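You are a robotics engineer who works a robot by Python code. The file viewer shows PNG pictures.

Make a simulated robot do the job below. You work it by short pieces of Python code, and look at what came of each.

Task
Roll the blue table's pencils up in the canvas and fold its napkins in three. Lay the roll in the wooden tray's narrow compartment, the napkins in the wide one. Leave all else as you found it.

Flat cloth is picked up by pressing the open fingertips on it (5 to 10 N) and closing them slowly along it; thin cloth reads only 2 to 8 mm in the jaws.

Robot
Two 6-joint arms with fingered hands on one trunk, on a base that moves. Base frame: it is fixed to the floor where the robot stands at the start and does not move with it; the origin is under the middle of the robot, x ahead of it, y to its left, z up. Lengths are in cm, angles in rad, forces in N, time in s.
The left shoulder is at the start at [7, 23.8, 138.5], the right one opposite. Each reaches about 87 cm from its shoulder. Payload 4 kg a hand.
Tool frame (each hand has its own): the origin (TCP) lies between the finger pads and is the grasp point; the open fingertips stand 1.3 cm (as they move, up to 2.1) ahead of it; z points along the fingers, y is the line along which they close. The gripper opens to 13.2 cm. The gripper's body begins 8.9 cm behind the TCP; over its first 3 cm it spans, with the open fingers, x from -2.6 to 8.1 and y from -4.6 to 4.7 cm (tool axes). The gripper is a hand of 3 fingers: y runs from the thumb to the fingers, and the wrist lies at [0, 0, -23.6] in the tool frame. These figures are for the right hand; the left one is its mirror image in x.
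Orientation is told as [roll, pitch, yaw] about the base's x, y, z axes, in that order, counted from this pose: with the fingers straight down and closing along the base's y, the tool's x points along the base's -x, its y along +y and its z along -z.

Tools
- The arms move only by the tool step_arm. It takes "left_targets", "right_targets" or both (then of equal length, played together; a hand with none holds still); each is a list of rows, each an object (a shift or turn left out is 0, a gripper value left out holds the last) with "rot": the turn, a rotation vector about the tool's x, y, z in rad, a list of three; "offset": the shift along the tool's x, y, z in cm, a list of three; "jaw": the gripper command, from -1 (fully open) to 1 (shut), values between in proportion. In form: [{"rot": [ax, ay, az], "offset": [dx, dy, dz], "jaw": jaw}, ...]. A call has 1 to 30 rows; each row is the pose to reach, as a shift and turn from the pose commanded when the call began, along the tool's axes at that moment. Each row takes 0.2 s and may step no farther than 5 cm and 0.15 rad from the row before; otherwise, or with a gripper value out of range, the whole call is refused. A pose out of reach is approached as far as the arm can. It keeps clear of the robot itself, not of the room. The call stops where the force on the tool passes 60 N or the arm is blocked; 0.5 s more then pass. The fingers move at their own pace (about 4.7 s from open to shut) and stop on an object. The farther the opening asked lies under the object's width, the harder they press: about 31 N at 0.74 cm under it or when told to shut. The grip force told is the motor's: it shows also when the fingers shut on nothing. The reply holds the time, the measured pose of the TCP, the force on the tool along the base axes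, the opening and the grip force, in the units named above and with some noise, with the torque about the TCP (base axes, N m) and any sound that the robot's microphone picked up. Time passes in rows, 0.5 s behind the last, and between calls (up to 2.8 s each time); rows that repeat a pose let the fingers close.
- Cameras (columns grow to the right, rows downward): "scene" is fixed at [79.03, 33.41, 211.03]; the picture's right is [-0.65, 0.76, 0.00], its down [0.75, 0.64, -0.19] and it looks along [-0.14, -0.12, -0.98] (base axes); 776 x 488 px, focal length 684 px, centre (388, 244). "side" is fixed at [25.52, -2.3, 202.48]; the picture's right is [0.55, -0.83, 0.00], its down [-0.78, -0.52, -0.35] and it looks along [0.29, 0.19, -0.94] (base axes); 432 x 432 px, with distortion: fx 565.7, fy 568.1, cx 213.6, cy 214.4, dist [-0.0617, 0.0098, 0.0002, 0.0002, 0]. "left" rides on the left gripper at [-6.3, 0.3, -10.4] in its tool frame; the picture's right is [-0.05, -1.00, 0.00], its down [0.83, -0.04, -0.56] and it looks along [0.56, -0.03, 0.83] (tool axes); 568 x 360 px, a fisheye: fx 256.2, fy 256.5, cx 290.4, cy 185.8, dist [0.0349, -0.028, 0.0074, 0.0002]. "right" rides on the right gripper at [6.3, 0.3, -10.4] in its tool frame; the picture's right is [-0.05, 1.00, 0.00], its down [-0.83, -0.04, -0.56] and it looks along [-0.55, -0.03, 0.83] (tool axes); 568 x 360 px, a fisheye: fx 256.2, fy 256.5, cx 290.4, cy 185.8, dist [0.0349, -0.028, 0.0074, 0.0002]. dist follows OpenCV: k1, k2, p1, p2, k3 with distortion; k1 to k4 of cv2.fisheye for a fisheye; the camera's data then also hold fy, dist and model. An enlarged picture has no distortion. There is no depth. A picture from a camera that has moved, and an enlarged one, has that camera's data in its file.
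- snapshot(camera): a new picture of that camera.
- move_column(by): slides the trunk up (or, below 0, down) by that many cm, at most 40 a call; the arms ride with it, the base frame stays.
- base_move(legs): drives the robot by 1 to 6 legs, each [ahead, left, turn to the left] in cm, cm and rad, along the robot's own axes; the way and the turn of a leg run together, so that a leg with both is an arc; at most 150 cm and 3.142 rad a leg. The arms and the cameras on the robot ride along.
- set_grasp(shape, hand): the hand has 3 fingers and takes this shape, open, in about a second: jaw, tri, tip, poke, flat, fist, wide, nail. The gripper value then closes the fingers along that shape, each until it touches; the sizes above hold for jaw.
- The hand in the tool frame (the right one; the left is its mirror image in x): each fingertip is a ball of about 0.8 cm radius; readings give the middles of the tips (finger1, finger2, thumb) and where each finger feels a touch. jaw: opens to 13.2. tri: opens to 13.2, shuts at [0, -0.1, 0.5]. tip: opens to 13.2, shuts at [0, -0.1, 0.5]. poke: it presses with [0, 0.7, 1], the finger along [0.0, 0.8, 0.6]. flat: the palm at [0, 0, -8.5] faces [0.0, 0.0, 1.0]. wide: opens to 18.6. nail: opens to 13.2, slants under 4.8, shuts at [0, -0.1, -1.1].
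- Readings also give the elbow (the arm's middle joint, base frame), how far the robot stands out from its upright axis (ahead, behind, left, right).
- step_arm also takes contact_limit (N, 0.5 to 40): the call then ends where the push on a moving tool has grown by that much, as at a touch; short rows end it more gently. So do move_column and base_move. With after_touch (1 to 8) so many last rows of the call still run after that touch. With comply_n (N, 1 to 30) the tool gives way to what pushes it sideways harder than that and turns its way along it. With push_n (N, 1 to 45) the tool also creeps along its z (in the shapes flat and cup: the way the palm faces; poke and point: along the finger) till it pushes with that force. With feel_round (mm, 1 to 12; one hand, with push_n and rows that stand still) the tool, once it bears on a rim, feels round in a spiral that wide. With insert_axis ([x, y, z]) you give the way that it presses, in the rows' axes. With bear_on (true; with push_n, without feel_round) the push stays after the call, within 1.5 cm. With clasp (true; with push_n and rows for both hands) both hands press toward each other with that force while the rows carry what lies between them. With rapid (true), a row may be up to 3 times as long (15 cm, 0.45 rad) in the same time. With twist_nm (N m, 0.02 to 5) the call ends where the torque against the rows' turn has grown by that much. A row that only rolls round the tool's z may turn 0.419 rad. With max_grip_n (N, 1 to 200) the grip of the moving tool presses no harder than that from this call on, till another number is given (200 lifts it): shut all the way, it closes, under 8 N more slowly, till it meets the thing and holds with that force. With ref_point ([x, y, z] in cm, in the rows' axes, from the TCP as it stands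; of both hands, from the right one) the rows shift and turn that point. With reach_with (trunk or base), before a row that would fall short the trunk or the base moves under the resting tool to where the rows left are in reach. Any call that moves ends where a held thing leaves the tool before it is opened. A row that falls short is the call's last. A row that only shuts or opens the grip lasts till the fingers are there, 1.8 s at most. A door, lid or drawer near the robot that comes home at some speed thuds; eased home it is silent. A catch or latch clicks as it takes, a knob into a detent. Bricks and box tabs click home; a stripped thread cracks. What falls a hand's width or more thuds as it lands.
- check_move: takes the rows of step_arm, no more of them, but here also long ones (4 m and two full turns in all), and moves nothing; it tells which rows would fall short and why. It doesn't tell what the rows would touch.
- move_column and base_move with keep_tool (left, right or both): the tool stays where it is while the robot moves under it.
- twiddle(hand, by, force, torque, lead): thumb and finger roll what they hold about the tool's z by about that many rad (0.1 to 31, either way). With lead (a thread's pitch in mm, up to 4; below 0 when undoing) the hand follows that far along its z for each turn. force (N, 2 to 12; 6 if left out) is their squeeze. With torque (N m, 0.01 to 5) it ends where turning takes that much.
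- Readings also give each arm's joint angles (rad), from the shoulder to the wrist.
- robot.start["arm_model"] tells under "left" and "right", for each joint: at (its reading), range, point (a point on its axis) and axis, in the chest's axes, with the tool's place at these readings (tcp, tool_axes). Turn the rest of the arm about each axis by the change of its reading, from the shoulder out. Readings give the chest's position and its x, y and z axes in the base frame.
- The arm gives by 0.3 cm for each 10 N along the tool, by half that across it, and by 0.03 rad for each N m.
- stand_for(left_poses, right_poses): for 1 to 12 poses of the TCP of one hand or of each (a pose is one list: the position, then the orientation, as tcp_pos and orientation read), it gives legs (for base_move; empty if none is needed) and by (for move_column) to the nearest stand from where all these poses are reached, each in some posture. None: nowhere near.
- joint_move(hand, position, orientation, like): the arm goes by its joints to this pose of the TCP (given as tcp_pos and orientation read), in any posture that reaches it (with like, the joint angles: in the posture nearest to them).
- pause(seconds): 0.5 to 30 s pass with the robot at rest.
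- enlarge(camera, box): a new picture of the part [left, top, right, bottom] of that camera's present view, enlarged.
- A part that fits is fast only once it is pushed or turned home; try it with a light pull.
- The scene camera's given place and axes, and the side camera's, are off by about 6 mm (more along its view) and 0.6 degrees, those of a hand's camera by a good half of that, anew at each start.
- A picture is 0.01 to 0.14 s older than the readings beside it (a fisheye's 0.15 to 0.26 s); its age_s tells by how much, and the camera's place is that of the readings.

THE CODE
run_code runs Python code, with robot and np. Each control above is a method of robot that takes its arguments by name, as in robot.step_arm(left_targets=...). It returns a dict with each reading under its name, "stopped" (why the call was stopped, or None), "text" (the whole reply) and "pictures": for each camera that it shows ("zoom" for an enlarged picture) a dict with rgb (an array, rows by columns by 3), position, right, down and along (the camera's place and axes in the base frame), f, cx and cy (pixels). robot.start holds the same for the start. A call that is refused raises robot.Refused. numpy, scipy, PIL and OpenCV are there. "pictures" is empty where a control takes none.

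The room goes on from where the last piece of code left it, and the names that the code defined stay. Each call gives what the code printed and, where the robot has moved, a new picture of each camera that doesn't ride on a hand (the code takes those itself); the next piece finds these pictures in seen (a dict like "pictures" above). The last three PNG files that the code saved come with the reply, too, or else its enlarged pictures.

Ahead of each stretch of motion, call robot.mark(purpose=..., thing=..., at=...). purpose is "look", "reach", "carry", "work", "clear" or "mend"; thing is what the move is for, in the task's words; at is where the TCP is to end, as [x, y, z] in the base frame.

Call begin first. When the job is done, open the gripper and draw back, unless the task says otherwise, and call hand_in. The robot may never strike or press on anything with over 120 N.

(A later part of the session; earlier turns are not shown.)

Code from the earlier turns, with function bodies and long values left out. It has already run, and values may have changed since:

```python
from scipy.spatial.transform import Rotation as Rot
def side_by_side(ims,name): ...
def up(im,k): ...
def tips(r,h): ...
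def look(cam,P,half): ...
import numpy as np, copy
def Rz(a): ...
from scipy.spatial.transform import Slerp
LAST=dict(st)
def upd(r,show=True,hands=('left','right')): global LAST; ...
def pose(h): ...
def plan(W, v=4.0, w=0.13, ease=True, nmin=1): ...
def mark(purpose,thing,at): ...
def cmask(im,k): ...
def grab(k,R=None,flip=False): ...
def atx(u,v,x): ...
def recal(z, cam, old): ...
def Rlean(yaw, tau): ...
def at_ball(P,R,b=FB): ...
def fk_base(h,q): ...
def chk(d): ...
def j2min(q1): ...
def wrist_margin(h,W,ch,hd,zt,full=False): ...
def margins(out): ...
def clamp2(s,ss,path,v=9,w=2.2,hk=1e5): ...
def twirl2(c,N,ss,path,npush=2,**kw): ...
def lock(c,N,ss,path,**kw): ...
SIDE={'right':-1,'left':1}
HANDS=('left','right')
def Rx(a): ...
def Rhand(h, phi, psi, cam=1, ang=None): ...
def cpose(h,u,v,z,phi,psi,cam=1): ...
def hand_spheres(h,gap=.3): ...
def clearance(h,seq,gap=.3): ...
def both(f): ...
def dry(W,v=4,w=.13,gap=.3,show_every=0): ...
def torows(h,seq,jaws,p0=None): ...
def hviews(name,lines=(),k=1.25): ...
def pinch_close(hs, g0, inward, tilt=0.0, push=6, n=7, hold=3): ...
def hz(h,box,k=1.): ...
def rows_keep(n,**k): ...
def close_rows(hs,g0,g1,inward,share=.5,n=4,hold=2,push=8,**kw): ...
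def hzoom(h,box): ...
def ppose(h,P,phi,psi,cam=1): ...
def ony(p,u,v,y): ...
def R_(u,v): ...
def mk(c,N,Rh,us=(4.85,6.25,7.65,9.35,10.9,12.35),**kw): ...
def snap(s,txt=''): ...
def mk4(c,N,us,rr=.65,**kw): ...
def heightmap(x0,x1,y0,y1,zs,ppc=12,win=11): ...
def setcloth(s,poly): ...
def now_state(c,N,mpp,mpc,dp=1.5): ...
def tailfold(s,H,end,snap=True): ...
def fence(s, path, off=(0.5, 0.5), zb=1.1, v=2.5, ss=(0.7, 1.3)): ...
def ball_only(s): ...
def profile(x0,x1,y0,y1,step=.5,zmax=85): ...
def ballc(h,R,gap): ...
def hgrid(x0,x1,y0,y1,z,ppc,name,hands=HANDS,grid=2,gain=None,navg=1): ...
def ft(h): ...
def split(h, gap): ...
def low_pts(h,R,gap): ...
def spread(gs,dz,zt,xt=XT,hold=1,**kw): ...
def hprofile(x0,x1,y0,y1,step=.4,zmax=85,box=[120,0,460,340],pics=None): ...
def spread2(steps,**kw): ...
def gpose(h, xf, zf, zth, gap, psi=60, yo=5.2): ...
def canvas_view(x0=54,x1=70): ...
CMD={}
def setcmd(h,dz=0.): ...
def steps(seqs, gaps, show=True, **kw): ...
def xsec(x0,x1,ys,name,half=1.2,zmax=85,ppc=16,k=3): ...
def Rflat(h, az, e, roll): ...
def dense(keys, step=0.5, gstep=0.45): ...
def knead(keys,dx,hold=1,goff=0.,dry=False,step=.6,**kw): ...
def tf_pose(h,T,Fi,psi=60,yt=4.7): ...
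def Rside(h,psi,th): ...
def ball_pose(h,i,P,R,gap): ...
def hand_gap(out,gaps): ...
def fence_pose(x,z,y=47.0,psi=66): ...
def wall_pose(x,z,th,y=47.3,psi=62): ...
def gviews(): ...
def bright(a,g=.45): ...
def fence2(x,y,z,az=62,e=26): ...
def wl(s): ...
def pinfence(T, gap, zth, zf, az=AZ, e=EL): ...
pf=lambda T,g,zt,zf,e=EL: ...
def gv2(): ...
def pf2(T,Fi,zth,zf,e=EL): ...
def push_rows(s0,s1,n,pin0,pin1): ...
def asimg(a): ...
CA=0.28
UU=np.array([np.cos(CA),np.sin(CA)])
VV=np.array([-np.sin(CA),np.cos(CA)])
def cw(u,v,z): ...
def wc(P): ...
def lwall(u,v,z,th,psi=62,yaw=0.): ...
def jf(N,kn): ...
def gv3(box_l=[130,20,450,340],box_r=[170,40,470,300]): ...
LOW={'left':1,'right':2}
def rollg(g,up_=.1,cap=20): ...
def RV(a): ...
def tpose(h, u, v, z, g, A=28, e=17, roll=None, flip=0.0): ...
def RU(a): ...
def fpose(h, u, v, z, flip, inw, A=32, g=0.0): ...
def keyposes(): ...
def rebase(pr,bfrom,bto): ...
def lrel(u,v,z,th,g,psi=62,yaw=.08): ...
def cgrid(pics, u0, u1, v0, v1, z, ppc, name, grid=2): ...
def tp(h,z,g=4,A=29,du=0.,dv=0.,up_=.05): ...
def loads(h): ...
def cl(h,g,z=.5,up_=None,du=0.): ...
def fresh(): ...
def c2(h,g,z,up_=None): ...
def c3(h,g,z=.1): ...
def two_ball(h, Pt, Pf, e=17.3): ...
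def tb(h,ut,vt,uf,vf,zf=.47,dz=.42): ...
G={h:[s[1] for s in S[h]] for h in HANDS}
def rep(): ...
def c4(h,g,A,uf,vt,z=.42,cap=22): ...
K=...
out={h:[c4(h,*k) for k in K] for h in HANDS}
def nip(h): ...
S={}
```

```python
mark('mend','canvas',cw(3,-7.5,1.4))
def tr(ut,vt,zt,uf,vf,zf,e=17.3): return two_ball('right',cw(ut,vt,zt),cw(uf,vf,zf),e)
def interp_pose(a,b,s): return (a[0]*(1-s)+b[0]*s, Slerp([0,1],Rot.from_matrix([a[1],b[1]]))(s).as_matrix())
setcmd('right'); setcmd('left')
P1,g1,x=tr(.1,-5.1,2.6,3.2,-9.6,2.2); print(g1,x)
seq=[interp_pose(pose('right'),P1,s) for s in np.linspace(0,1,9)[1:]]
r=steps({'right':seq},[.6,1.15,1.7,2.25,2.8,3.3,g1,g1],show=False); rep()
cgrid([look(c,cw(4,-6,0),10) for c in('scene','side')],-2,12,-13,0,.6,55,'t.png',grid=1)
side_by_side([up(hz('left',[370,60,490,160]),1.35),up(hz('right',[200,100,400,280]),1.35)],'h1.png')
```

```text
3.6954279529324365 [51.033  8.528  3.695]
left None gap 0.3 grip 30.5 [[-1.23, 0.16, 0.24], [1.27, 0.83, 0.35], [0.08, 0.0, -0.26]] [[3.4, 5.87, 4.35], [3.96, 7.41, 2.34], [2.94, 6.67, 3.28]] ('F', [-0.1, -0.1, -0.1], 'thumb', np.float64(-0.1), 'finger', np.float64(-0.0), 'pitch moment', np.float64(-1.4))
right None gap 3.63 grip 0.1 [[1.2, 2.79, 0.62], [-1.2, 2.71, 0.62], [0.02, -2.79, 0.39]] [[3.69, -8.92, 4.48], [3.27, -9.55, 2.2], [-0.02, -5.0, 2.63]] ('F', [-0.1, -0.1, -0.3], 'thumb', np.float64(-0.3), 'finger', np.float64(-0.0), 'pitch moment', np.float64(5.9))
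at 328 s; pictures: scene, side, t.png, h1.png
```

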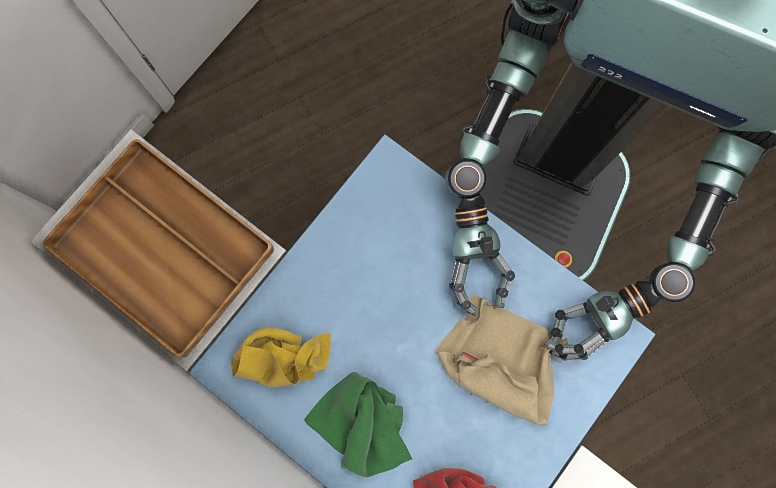

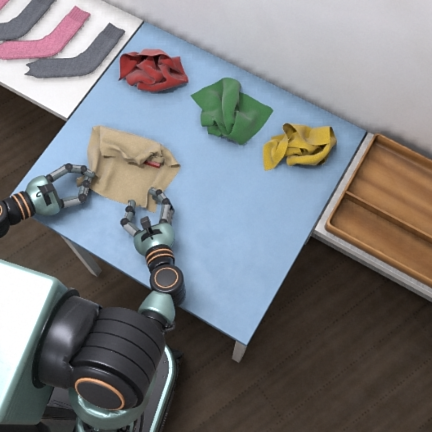

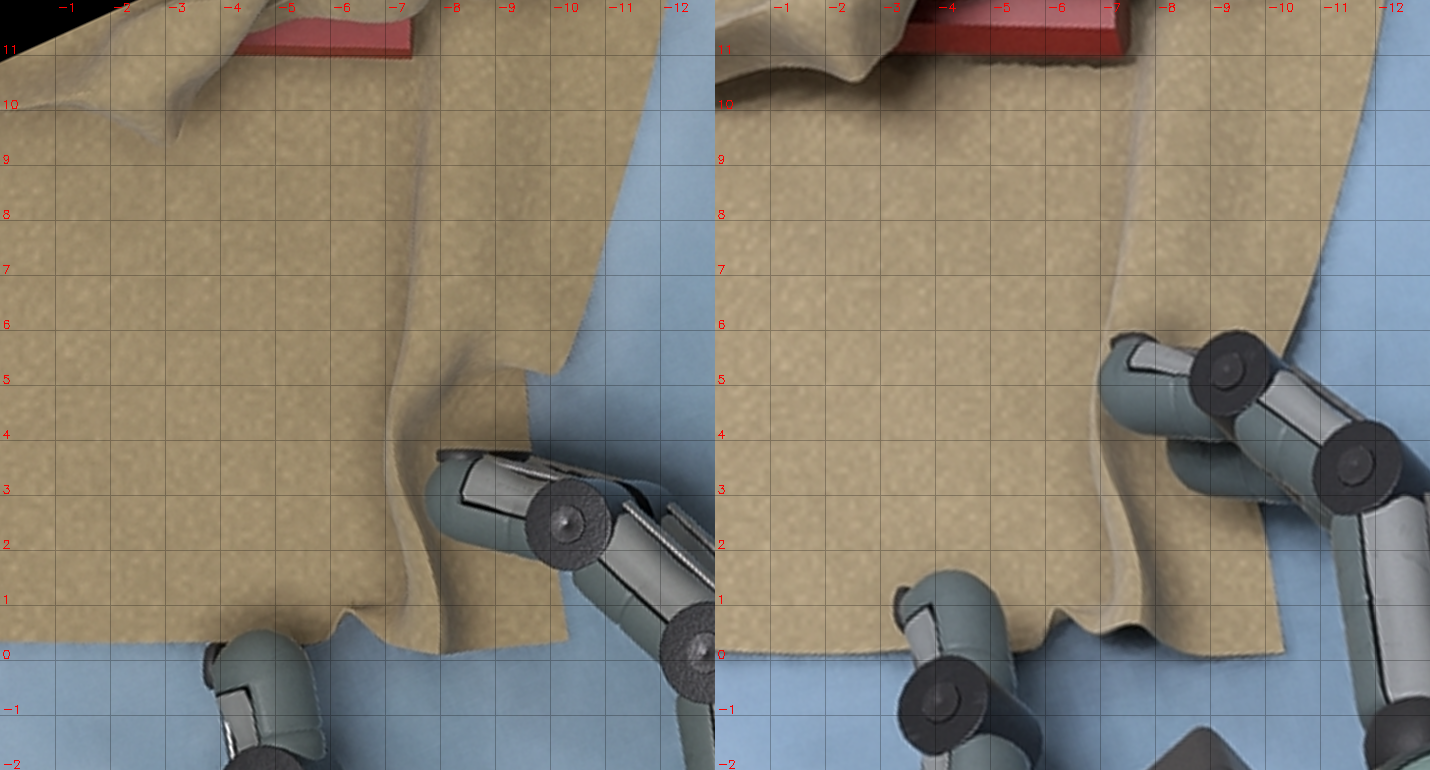

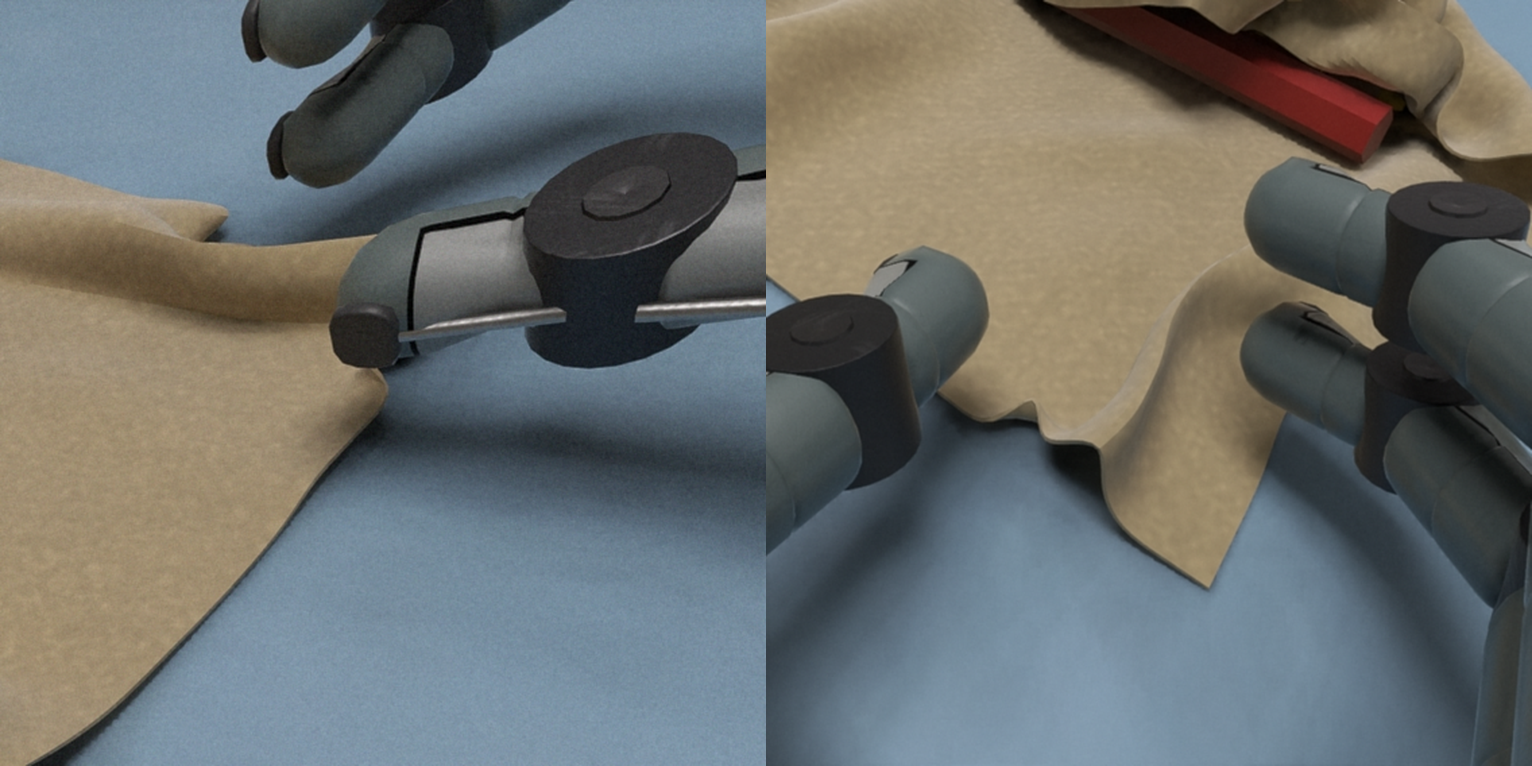

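```python
K=[(.1,-5.0,2.0,3.15,-9.35,1.5),(.1,-5.0,1.5,3.1,-9.3,.9),(.1,-5.0,1.1,3.1,-9.3,.5),(.1,-5.0,1.05,3.1,-9.3,.42),(.1,-4.75,1.05,3.1,-8.95,.42),(.1,-4.5,1.05,3.1,-8.55,.42),(.1,-4.2,1.05,3.1,-8.15,.42),(.1,-3.9,1.05,3.1,-7.75,.42),(.1,-3.7,1.05,3.1,-7.5,.42),(.1,-3.7,1.05,3.1,-7.5,.42)]
S=[tr(*k) for k in K]; print([round(s[1],2) for s in S],margins({'right':[s[0] for s in S]}))
r=steps({'right':[s[0] for s in S]},[None,None,None,None,3.35,3.35,3.05,3.05,3.05,3.05],show=False); rep()
cgrid([look(c,cw(4,-6,0),10) for c in('scene','side')],-2,10,-13,0,.8,55,'t.png',grid=1)
side_by_side([up(hz('left',[370,60,490,160]),1.35),up(hz('right',[220,110,380,250]),1.35)],'h1.png')
```

```text
[3.55, 3.49, 3.49, 3.49, 3.41, 3.28, 3.2, 3.12, 3.08, 3.08] {'right': (0.05, 8, 0.02, [-0.38, -0.11, 0.0, 1.64, 1.36, -0.67, -0.24])}
left None gap 0.3 grip 31.2 [[-1.23, 0.16, 0.24], [1.27, 0.83, 0.35], [0.08, 0.0, -0.26]] [[3.36, 5.86, 4.36], [3.92, 7.41, 2.36], [2.89, 6.66, 3.3]] ('F', [0.0, -0.2, -0.1], 'thumb', np.float64(0.5), 'finger', np.float64(-0.6), 'pitch moment', np.float64(-1.8))
right None gap 3.1 grip 0.0 [[1.23, 2.36, 0.49], [-1.17, 2.48, 0.65], [0.03, -2.45, 0.39]] [[3.47, -6.93, 2.99], [3.32, -7.59, 0.68], [0.05, -3.75, 1.32]] ('F', [-0.3, -1.3, 5.8], 'thumb', np.float64(0.2), 'finger', np.float64(5.6), 'pitch moment', np.float64(-0.9))
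at 334 s; pictures: scene, side, t.png, h1.png
```

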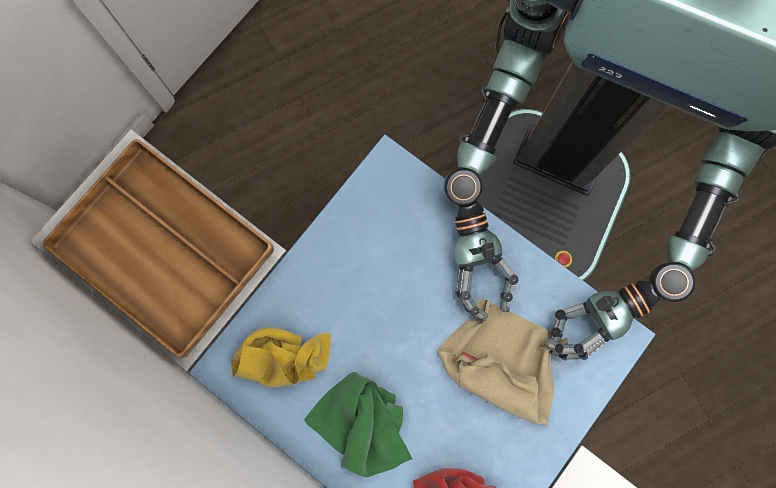

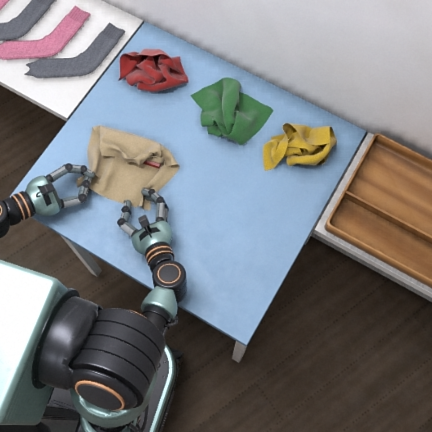

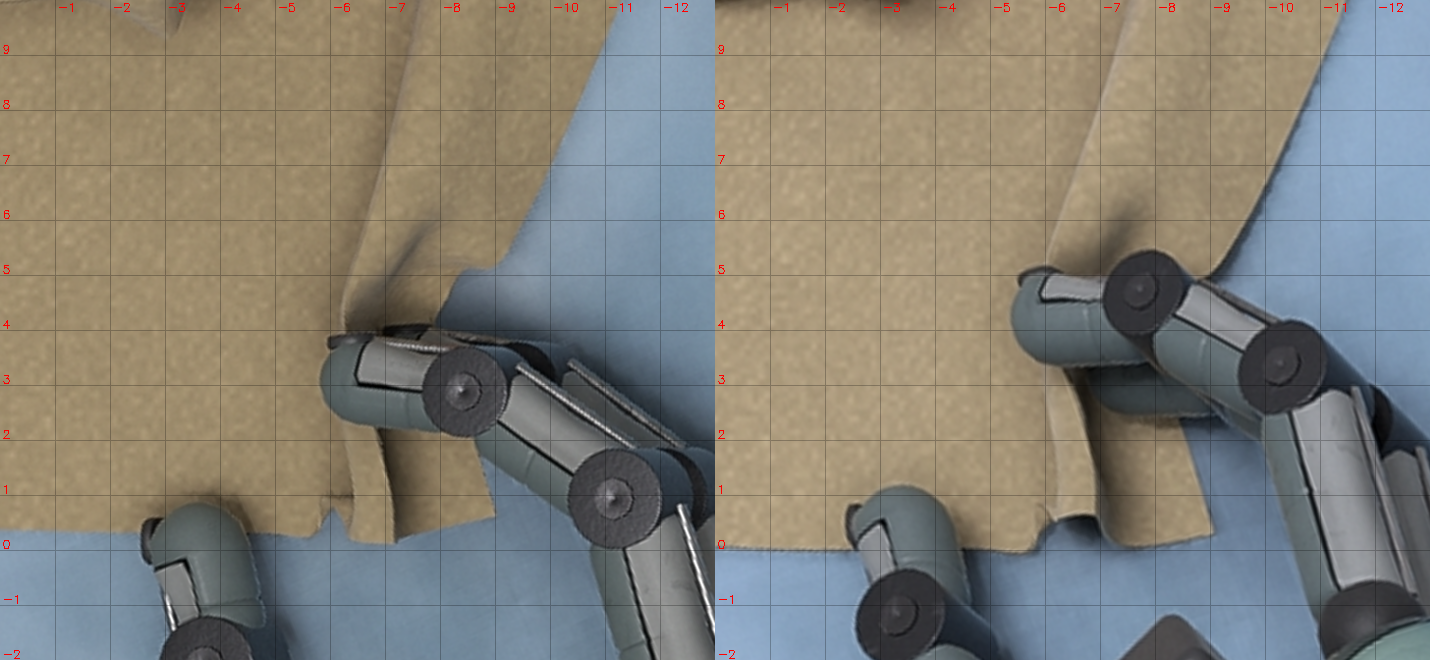

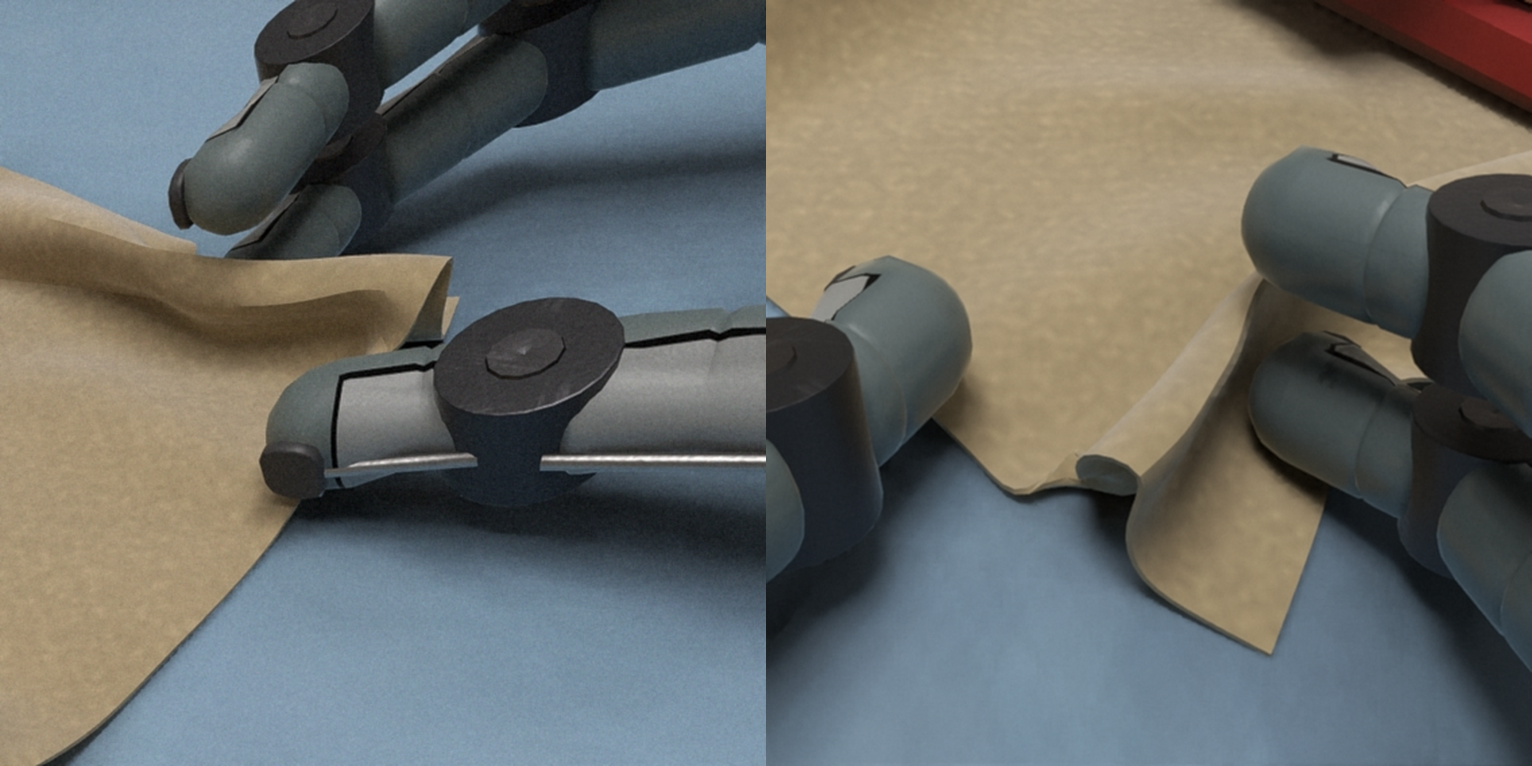

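```python
K=[(.45,-4.05,.85,3.1,-7.5,.48,17.3),(.85,-4.35,.78,3.1,-7.5,.48,17.3),(1.2,-4.7,.76,3.1,-7.5,.48,18),(1.55,-5.0,.78,3.1,-7.45,.48,20),(1.85,-5.35,.82,3.1,-7.4,.48,22.5),(2.1,-5.65,.88,3.1,-7.35,.48,25)]
S=[tr(*k) for k in K]; print([s[2].round(1).tolist() for s in S])
az=S[-1][2][0]; Rf=Rflat('right',az,27,33)
last=[ball_pose('right',2,cw(3.1,-7.3,.5),Rf,g) for g in(0.05,0,0,0,0)]
seq=[s[0] for s in S]+last; G=[max(s[1],.3) for s in S]+[0]*5
print(margins({'right':seq}),[clearance('right',[q],g)[0,0].round(2) for q,g in zip(seq,G)])
r=steps({'right':seq},G,show=False); rep()
side_by_side([up(hz('left',[370,60,490,160]),1.35),up(hz('right',[220,110,380,250]),1.35)],'h1.png')
```

```text
[[54.0, 11.2, 2.5], [51.7, 13.7, 2.0], [50.3, 16.2, 1.5], [48.8, 18.6, 1.0], [48.7, 21.7, 0.5], [49.4, 25.0, -0.0]]
{'right': (-0.05, 6, 1.86, [-0.4, -0.21, 0.0, 1.76, 0.87, -0.64, -0.29])} [np.float64(-0.38), np.float64(-0.38), np.float64(-0.38), np.float64(-0.38), np.float64(-0.39), np.float64(-0.32), np.float64(-0.39), np.float64(-0.37), np.float64(-0.37), np.float64(-0.37), np.float64(-0.37)]
left None gap 0.3 grip 30.9 [[-1.23, 0.16, 0.24], [1.27, 0.83, 0.35], [0.08, 0.0, -0.26]] [[3.32, 5.89, 4.39], [3.88, 7.44, 2.38], [2.86, 6.69, 3.32]] ('F', [-0.1, -0.2, -0.3], 'thumb', np.float64(-0.6), 'finger', np.float64(0.3), 'pitch moment', np.float64(-4.9))
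right None gap 0.89 grip 24.8 [[1.14, 0.22, 0.19], [-1.21, 0.78, 0.28], [-0.06, 0.05, -0.34]] [[2.31, -5.8, 2.69], [2.5, -7.16, 0.7], [1.67, -6.45, 1.73]] ('F', [-2.2, 0.3, 7.5], 'thumb', np.float64(-0.9), 'finger', np.float64(8.4), 'pitch moment', np.float64(1.8))
at 339 s; pictures: scene, side, h1.png
```

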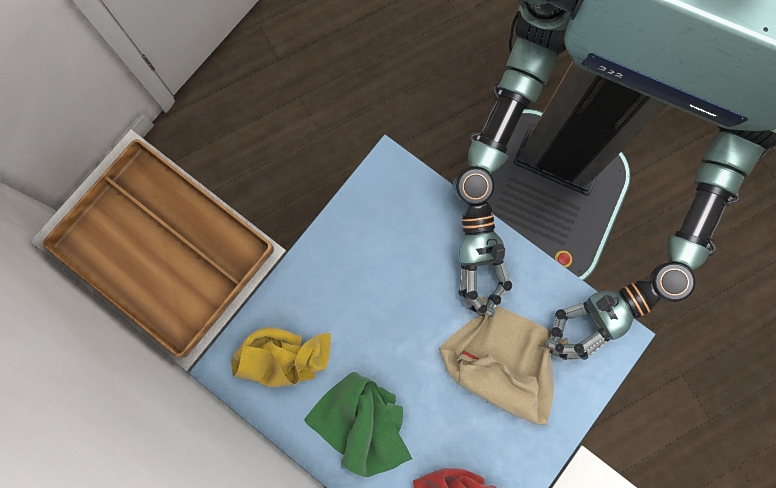

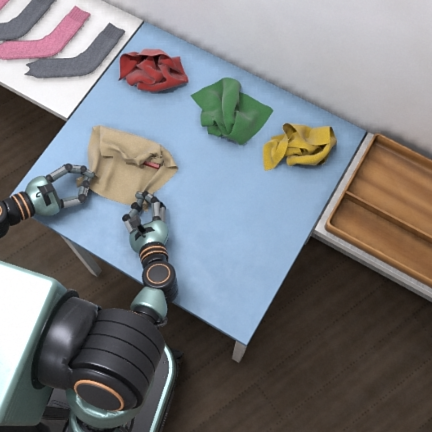

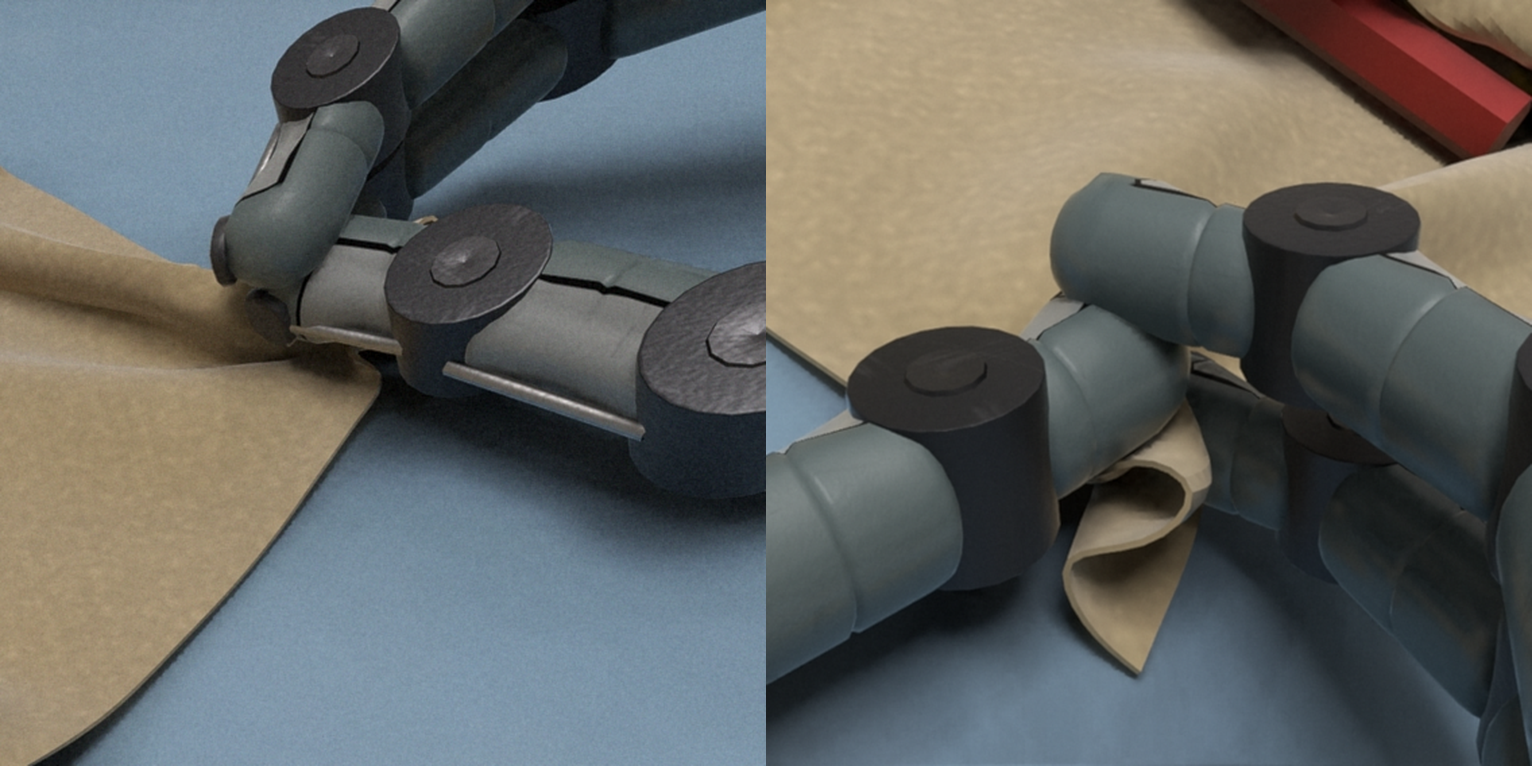

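```python
for h in HANDS: setcmd(h); print(h,wc(nip(h)),LAST[h+'_joint angles'],np.degrees(np.arcsin(-pose(h)[1][2,2])).round(1))
print(LAST['chest position'])
cgrid([look(c,cw(9,0,0),19) for c in('scene','side')],-3,21,-15,15,1,26,'t.png')
side_by_side([up(hz('left',[130,20,450,300]),1.35),up(hz('right',[130,20,450,300]),1.35)],'h1.png')
```

```text
left [[3.37 7.06 2.85]] [-0.382, -0.115, 0.0, 1.707, 1.288, -0.646, -0.4] 17.1
right [[ 2.09 -6.8   1.22]] [-0.421, -0.166, 0.0, 1.693, 1.267, -0.578, -0.356] 18.9
[12.0, 33.0, 131.53]
at 343 s; pictures: t.png, h1.png
```

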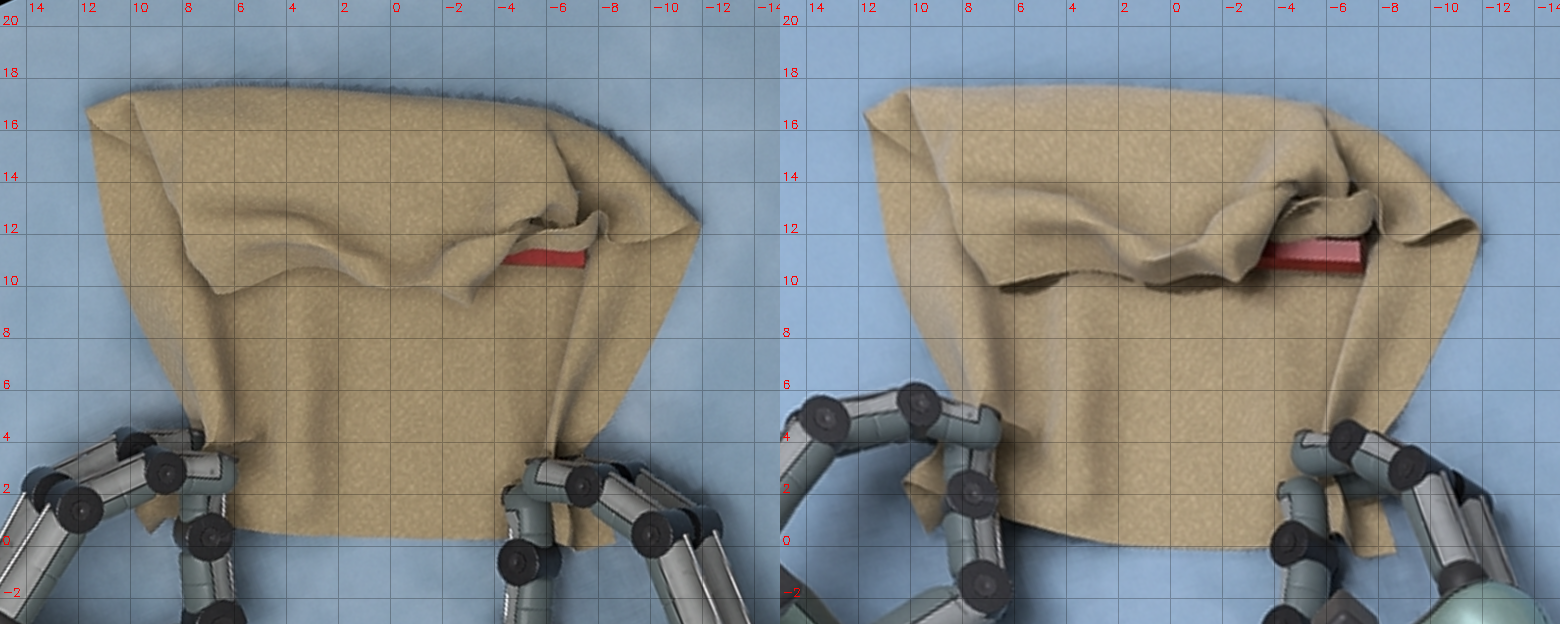

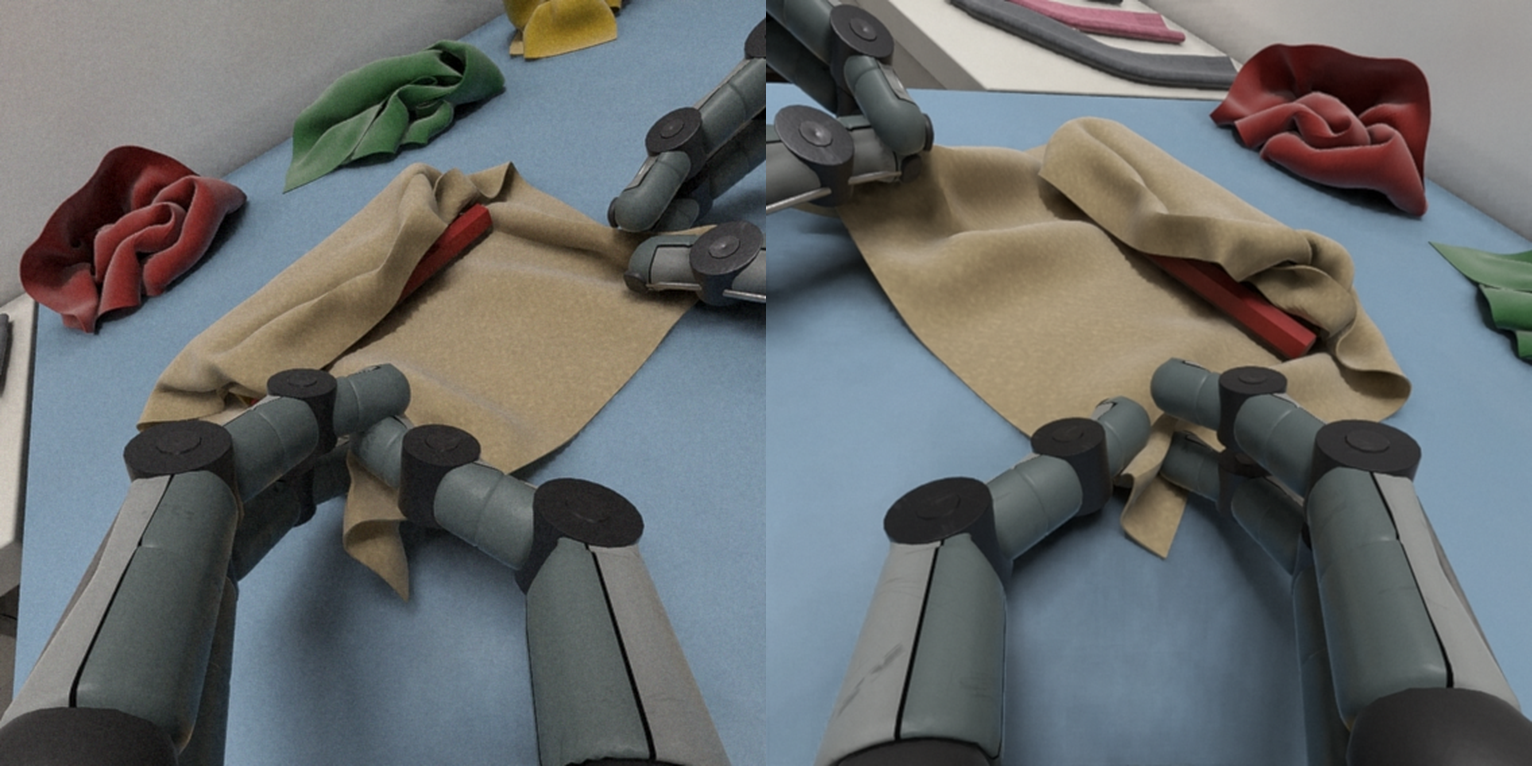

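```python
r=upd(robot.step_arm(right_targets=[{'jaw':1.0}]*5),False); rep(); print(r['text'][:1500])
side_by_side([up(hz('left',[370,60,490,160]),1.35),up(hz('right',[220,110,380,250]),1.35)],'h1.png')
```

```text
left None gap 0.3 grip 31.9 [[-1.23, 0.16, 0.24], [1.27, 0.83, 0.35], [0.08, 0.0, -0.26]] [[3.36, 5.87, 4.37], [3.92, 7.41, 2.37], [2.9, 6.67, 3.31]] ('F', [-0.1, 0.0, -0.4], 'thumb', np.float64(-0.4), 'finger', np.float64(-0.0), 'pitch moment', np.float64(-6.4))
right None gap 0.11 grip 30.7 [[1.27, 0.13, 0.21], [-1.25, 0.7, 0.38], [0.02, -0.16, -0.04]] [[2.41, -5.75, 2.83], [2.66, -7.15, 0.66], [1.92, -6.19, 1.69]] ('F', [0.7, -1.4, 7.7], 'thumb', np.float64(0.6), 'finger', np.float64(7.1), 'pitch moment', np.float64(5.5))
time: 346.7
left_tcp_pos: [54.33, 51.58, 83.3]
left_orientation: [0.883, -1.086, -1.323]
left_ft_force: [-1.6, 0.0, -1.0]
left_mean force: [-1.51, 0.03, -0.83]
left_ft_torque: [-0.07, -0.22, 0.11]
left_finger_gap: 0.3
left_gripper_force: 31.9
left_shape: jaw
left_fingertips: [[-1.23, 0.16, 0.24], [1.27, 0.83, 0.35], [0.08, 0.0, -0.26]]
left_joint angles: [-0.382, -0.115, 0.0, 1.707, 1.288, -0.646, -0.4]
left_elbow: [4.6, 51.8, 100.9]
right_tcp_pos: [56.86, 39.01, 81.71]
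right_orientation: [0.731, 1.124, -1.501]
right_ft_force: [-0.2, -1.3, 8.1]
right_mean force: [-0.8, -1.23, 8.25]
right_ft_torque: [-0.08, -0.1, -0.12]
right_finger_gap: 0.11
right_gripper_force: 30.7
right_shape: jaw
right_fingertips: [[1.27, 0.13, 0.21], [-1.25, 0.7, 0.38], [0.02, -0.16, -0.04]]
right_touch: [-, [-1.64, 0.52, 1.16], -]
right_joint angles: [-0.421, -0.166, 0.0, 1.693, 1.269, -0.576, -0.358]
right_elbow: [14.0, 14.3, 101.5]
right joints allow a turn about the tool's z of: [3.316, -2.618]
trunk travel left (down, up): [-76.1, 17.9]
robot x, y, heading: [12.24, 32.6, 0.27]
stands out: [48.0, 27.0, 30.0, 30.0]
chest position: [12.06, 32.97, 131.53]
chest axes: [[0.9629, 0.2697, 0.0], [-0.2697, 0.9629, 0.0001], [0.0, -0.0001, 1.0]]
at 347 s; pictures: scene, side, h1.png
```

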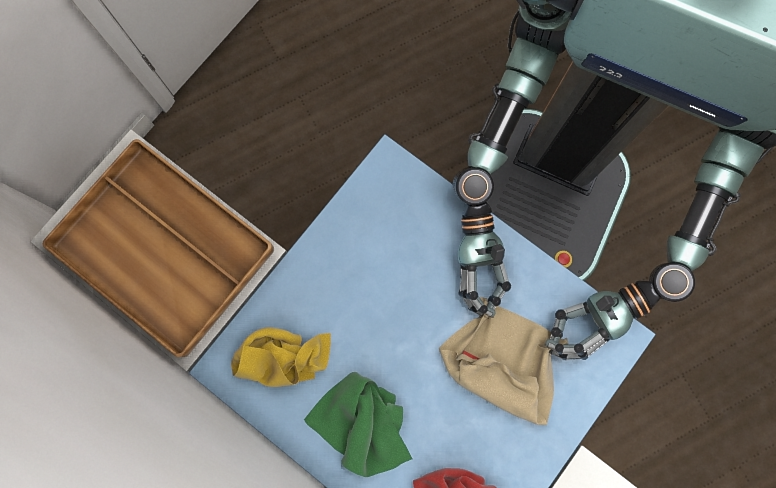

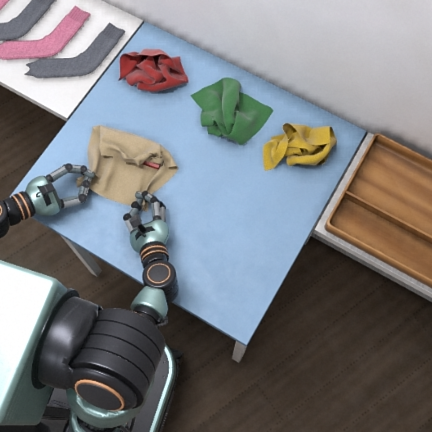

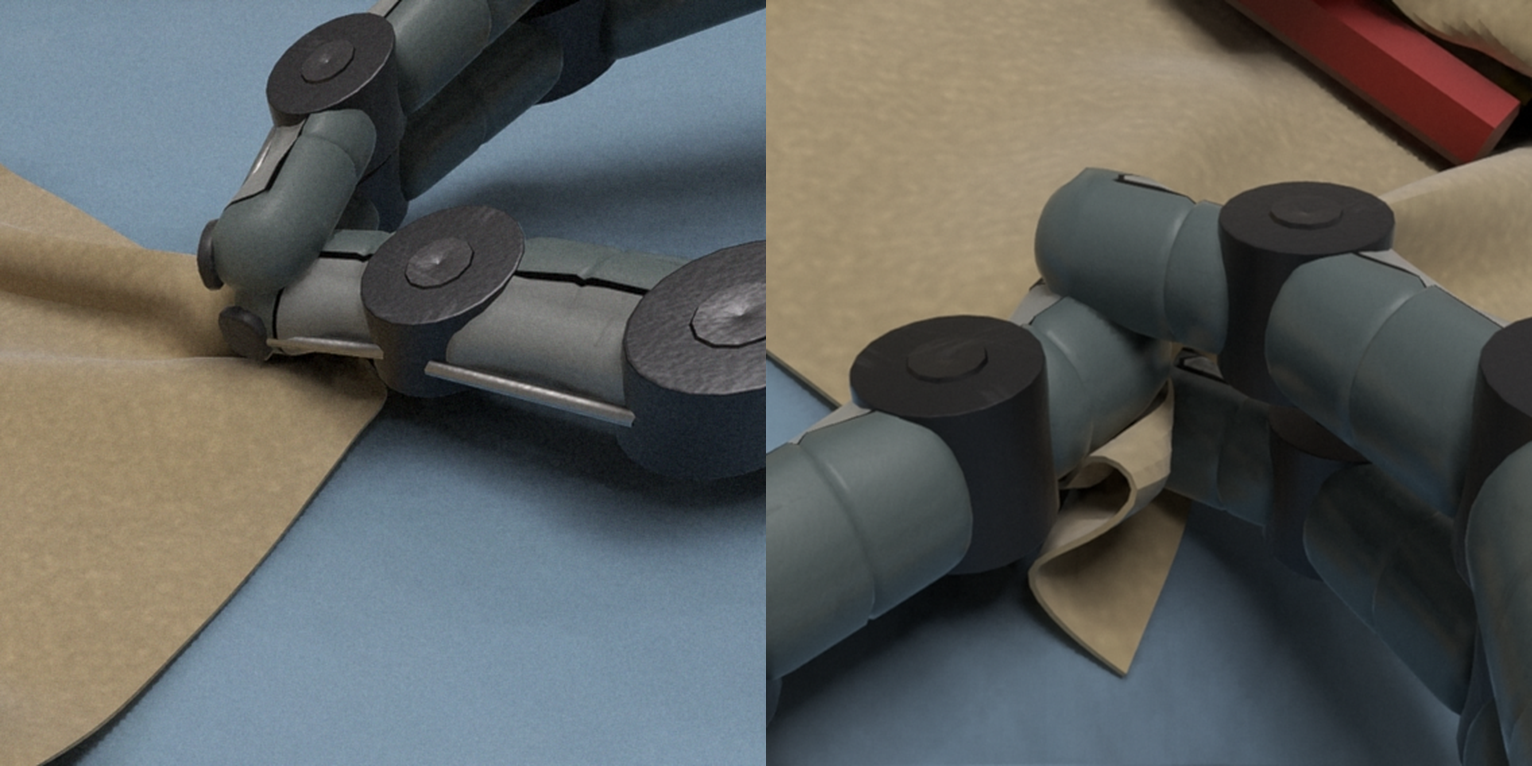

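```python
print(robot.check_move(right_targets=[{}])['text'][:700])
NIP={h:pose(h)[1].T@(nip(h)-pose(h)[0]) for h in HANDS}; R0={h:pose(h)[1] for h in HANDS}; print(NIP)
def fp(h,u,v,z,flip,inw):
    R=RV(flip)@R0[h]; zz=R[:,2]; vi=-SIDE[h]*np.r_[VV,0]
    cur=np.degrees(np.arcsin(zz@vi)); ax=np.cross(zz,vi); ax/=np.linalg.norm(ax)
    R=Rot.from_rotvec(ax*np.radians(inw-cur)).as_matrix()@R
    return cw(u,SIDE[h]*v,z)-R@NIP[h],R
for h in HANDS: print(h,np.degrees(np.arcsin(R0[h][:,2]@(-SIDE[h]*np.r_[VV,0]))))
FK={'left':[(3.8,7.1,3.5,4,37),(5.6,7.2,5.9,18,38),(9.3,7.25,7.7,40,38),(13.2,7.25,7.2,60,35),(15.6,7.25,5.5,76,30)],
    'right':[(2.9,6.85,3.0,3,37),(5.2,6.95,5.9,18,38),(9.1,7.0,7.9,40,38),(13.0,7.0,7.4,60,35),(15.4,7.0,5.7,76,30)]}
W={h:[fp(h,*k) for k in FK[h]] for h in HANDS}
out=dry(W,v=1.0,w=.07); print(hand_gap(out,{'left':.3,'right':.3}))
for h in HANDS:
    p,R=W[h][-1]; S_=hand_spheres(h,0)[:12]; print(h,wc(p+S_[:,:3]@R.T).tolist())
```

```text
every row is in reach
right fingertips at the last pose, as now bent (base frame): [[56.9, 39.7, 82.4], [57.6, 38.4, 80.3], [56.6, 39.2, 81.3]]
{'left': array([0.675, 0.415, 0.045]), 'right': array([-0.615,  0.27 ,  0.17 ])}
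left 35.892786488155416
right 31.154020980384246
rows 22 knots [ 2  6 12 17 21] {'left': (0.05, 0, 0.0, [0.71, -0.09, 0.0, 0.86, 0.46, -1.64, 1.08]), 'right': (0.01, 0, 0.0, [0.73, -0.1, 0.0, 0.82, 0.46, -1.65, 1.17])}
left table clearance at knots [2.4 4.7 6.  5.3 3.7] min 1.68 wall 25.1
right table clearance at knots [2.  4.7 6.2 5.5 4. ] min 0.34 wall 18.4
['every row is in reach'] 
[9.4 9.5 9.6 9.6 9.7 9.7 9.7 9.7 9.8 9.8 9.8 9.8 9.8 9.8 9.8 9.8 9.8 9.8 9.8 9.5 9.3 9.2]
left [[15.28, 7.52, 4.85], [15.32, 7.32, 4.09], [16.06, 9.19, 5.76], [17.52, 12.19, 7.2], [17.31, 6.33, 5.28], [17.36, 6.13, 4.52], [18.1, 7.99, 6.19], [19.56, 11.0, 7.63], [15.52, 5.86, 5.79], [15.31, 5.31, 5.27], [15.11, 5.9, 7.8], [14.3, 5.79, 11.35]]
right [[17.19, -6.42, 5.4], [17.21, -6.23, 4.63], [17.89, -8.14, 6.28], [19.18, -11.24, 7.67], [15.04, -7.45, 5.11], [15.06, -7.26, 4.34], [15.74, -9.16, 5.99], [17.03, -12.27, 7.38], [15.47, -5.8, 6.0], [15.28, -5.24, 5.48], [15.19, -5.79, 8.03], [14.6, -5.58, 11.62]]
at 350 s; pictures: scene, side
```

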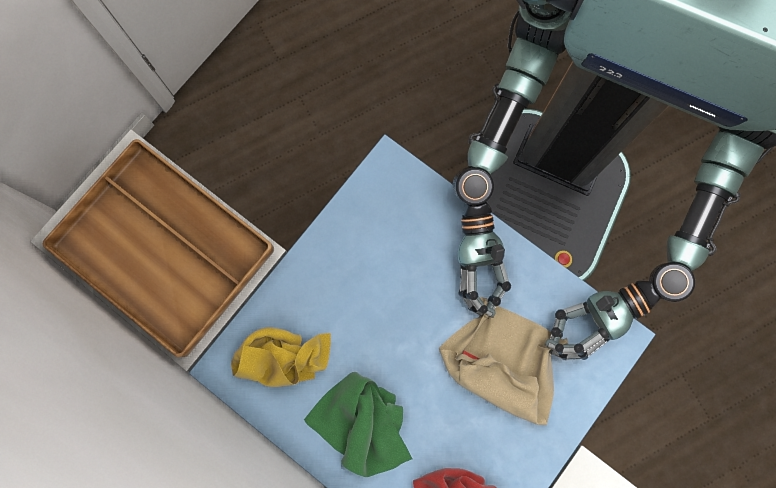

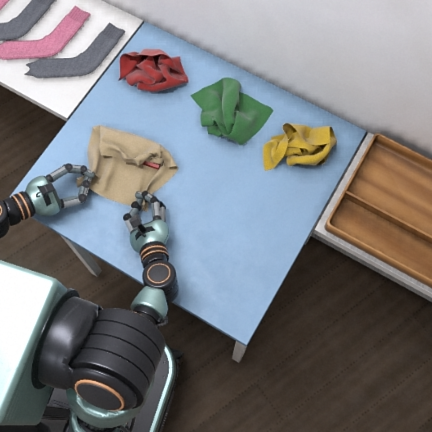

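```python
setcmd('right',-.35); setcmd('left')
FK={'left':[(3.9,7.1,3.5,4,37),(5.9,7.15,5.7,18,38),(9.4,7.2,7.5,40,38),(13.2,7.2,6.9,60,35),(14.7,7.2,6.0,71,32)],
    'right':[(3.0,6.85,2.9,3,37),(5.5,6.9,5.8,18,38),(9.2,6.95,7.7,40,38),(13.0,6.95,7.1,60,35),(14.5,6.95,6.2,71,32)]}
W={h:[fp(h,*k) for k in FK[h]] for h in HANDS}
out,kn=plan({h:[CMD[h]]+W[h] for h in HANDS},v=1.0,w=.07); print(len(out['left']),margins(out))
mark('work','canvas',W['right'][-1][0])
r=steps(out,[None]*len(out['left']),show=False); rep()
cgrid([look(c,cw(13,0,0),19) for c in('scene','side')],3,25,-15,15,2,26,'t.png')
side_by_side([up(hz('left',[130,60,470,360]),1.35),up(hz('right',[110,60,450,360]),1.35)],'h1.png')
```

```text
21 {'left': (0.05, 0, 0.02, [0.58, -0.09, 0.0, 1.07, 0.49, -1.66, 1.07]), 'right': (0.01, 0, 0.0, [0.6, -0.1, 0.0, 1.05, 0.48, -1.66, 1.16])}
left None gap 0.25 grip 30.7 [[-1.23, 0.16, 0.24], [1.24, 0.71, 0.39], [0.08, 0.0, -0.26]] [[16.21, 6.07, 6.48], [14.46, 7.58, 5.43], [15.05, 6.86, 6.62]] ('F', [0.6, -0.8, 0.7], 'thumb', np.float64(-12.8), 'finger', np.float64(13.5), 'pitch moment', np.float64(-8.3))
right None gap 0.0 grip 13.4 [[1.22, 0.32, 0.27], [-1.27, 0.57, 0.53], [-0.04, -0.27, 0.14]] [[16.12, -5.96, 6.4], [14.03, -7.07, 5.54], [14.74, -6.13, 6.53]] ('F', [0.2, 0.4, -0.3], 'thumb', np.float64(0.4), 'finger', np.float64(-0.7), 'pitch moment', np.float64(9.0))
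at 356 s; pictures: scene, side, t.png, h1.png
```

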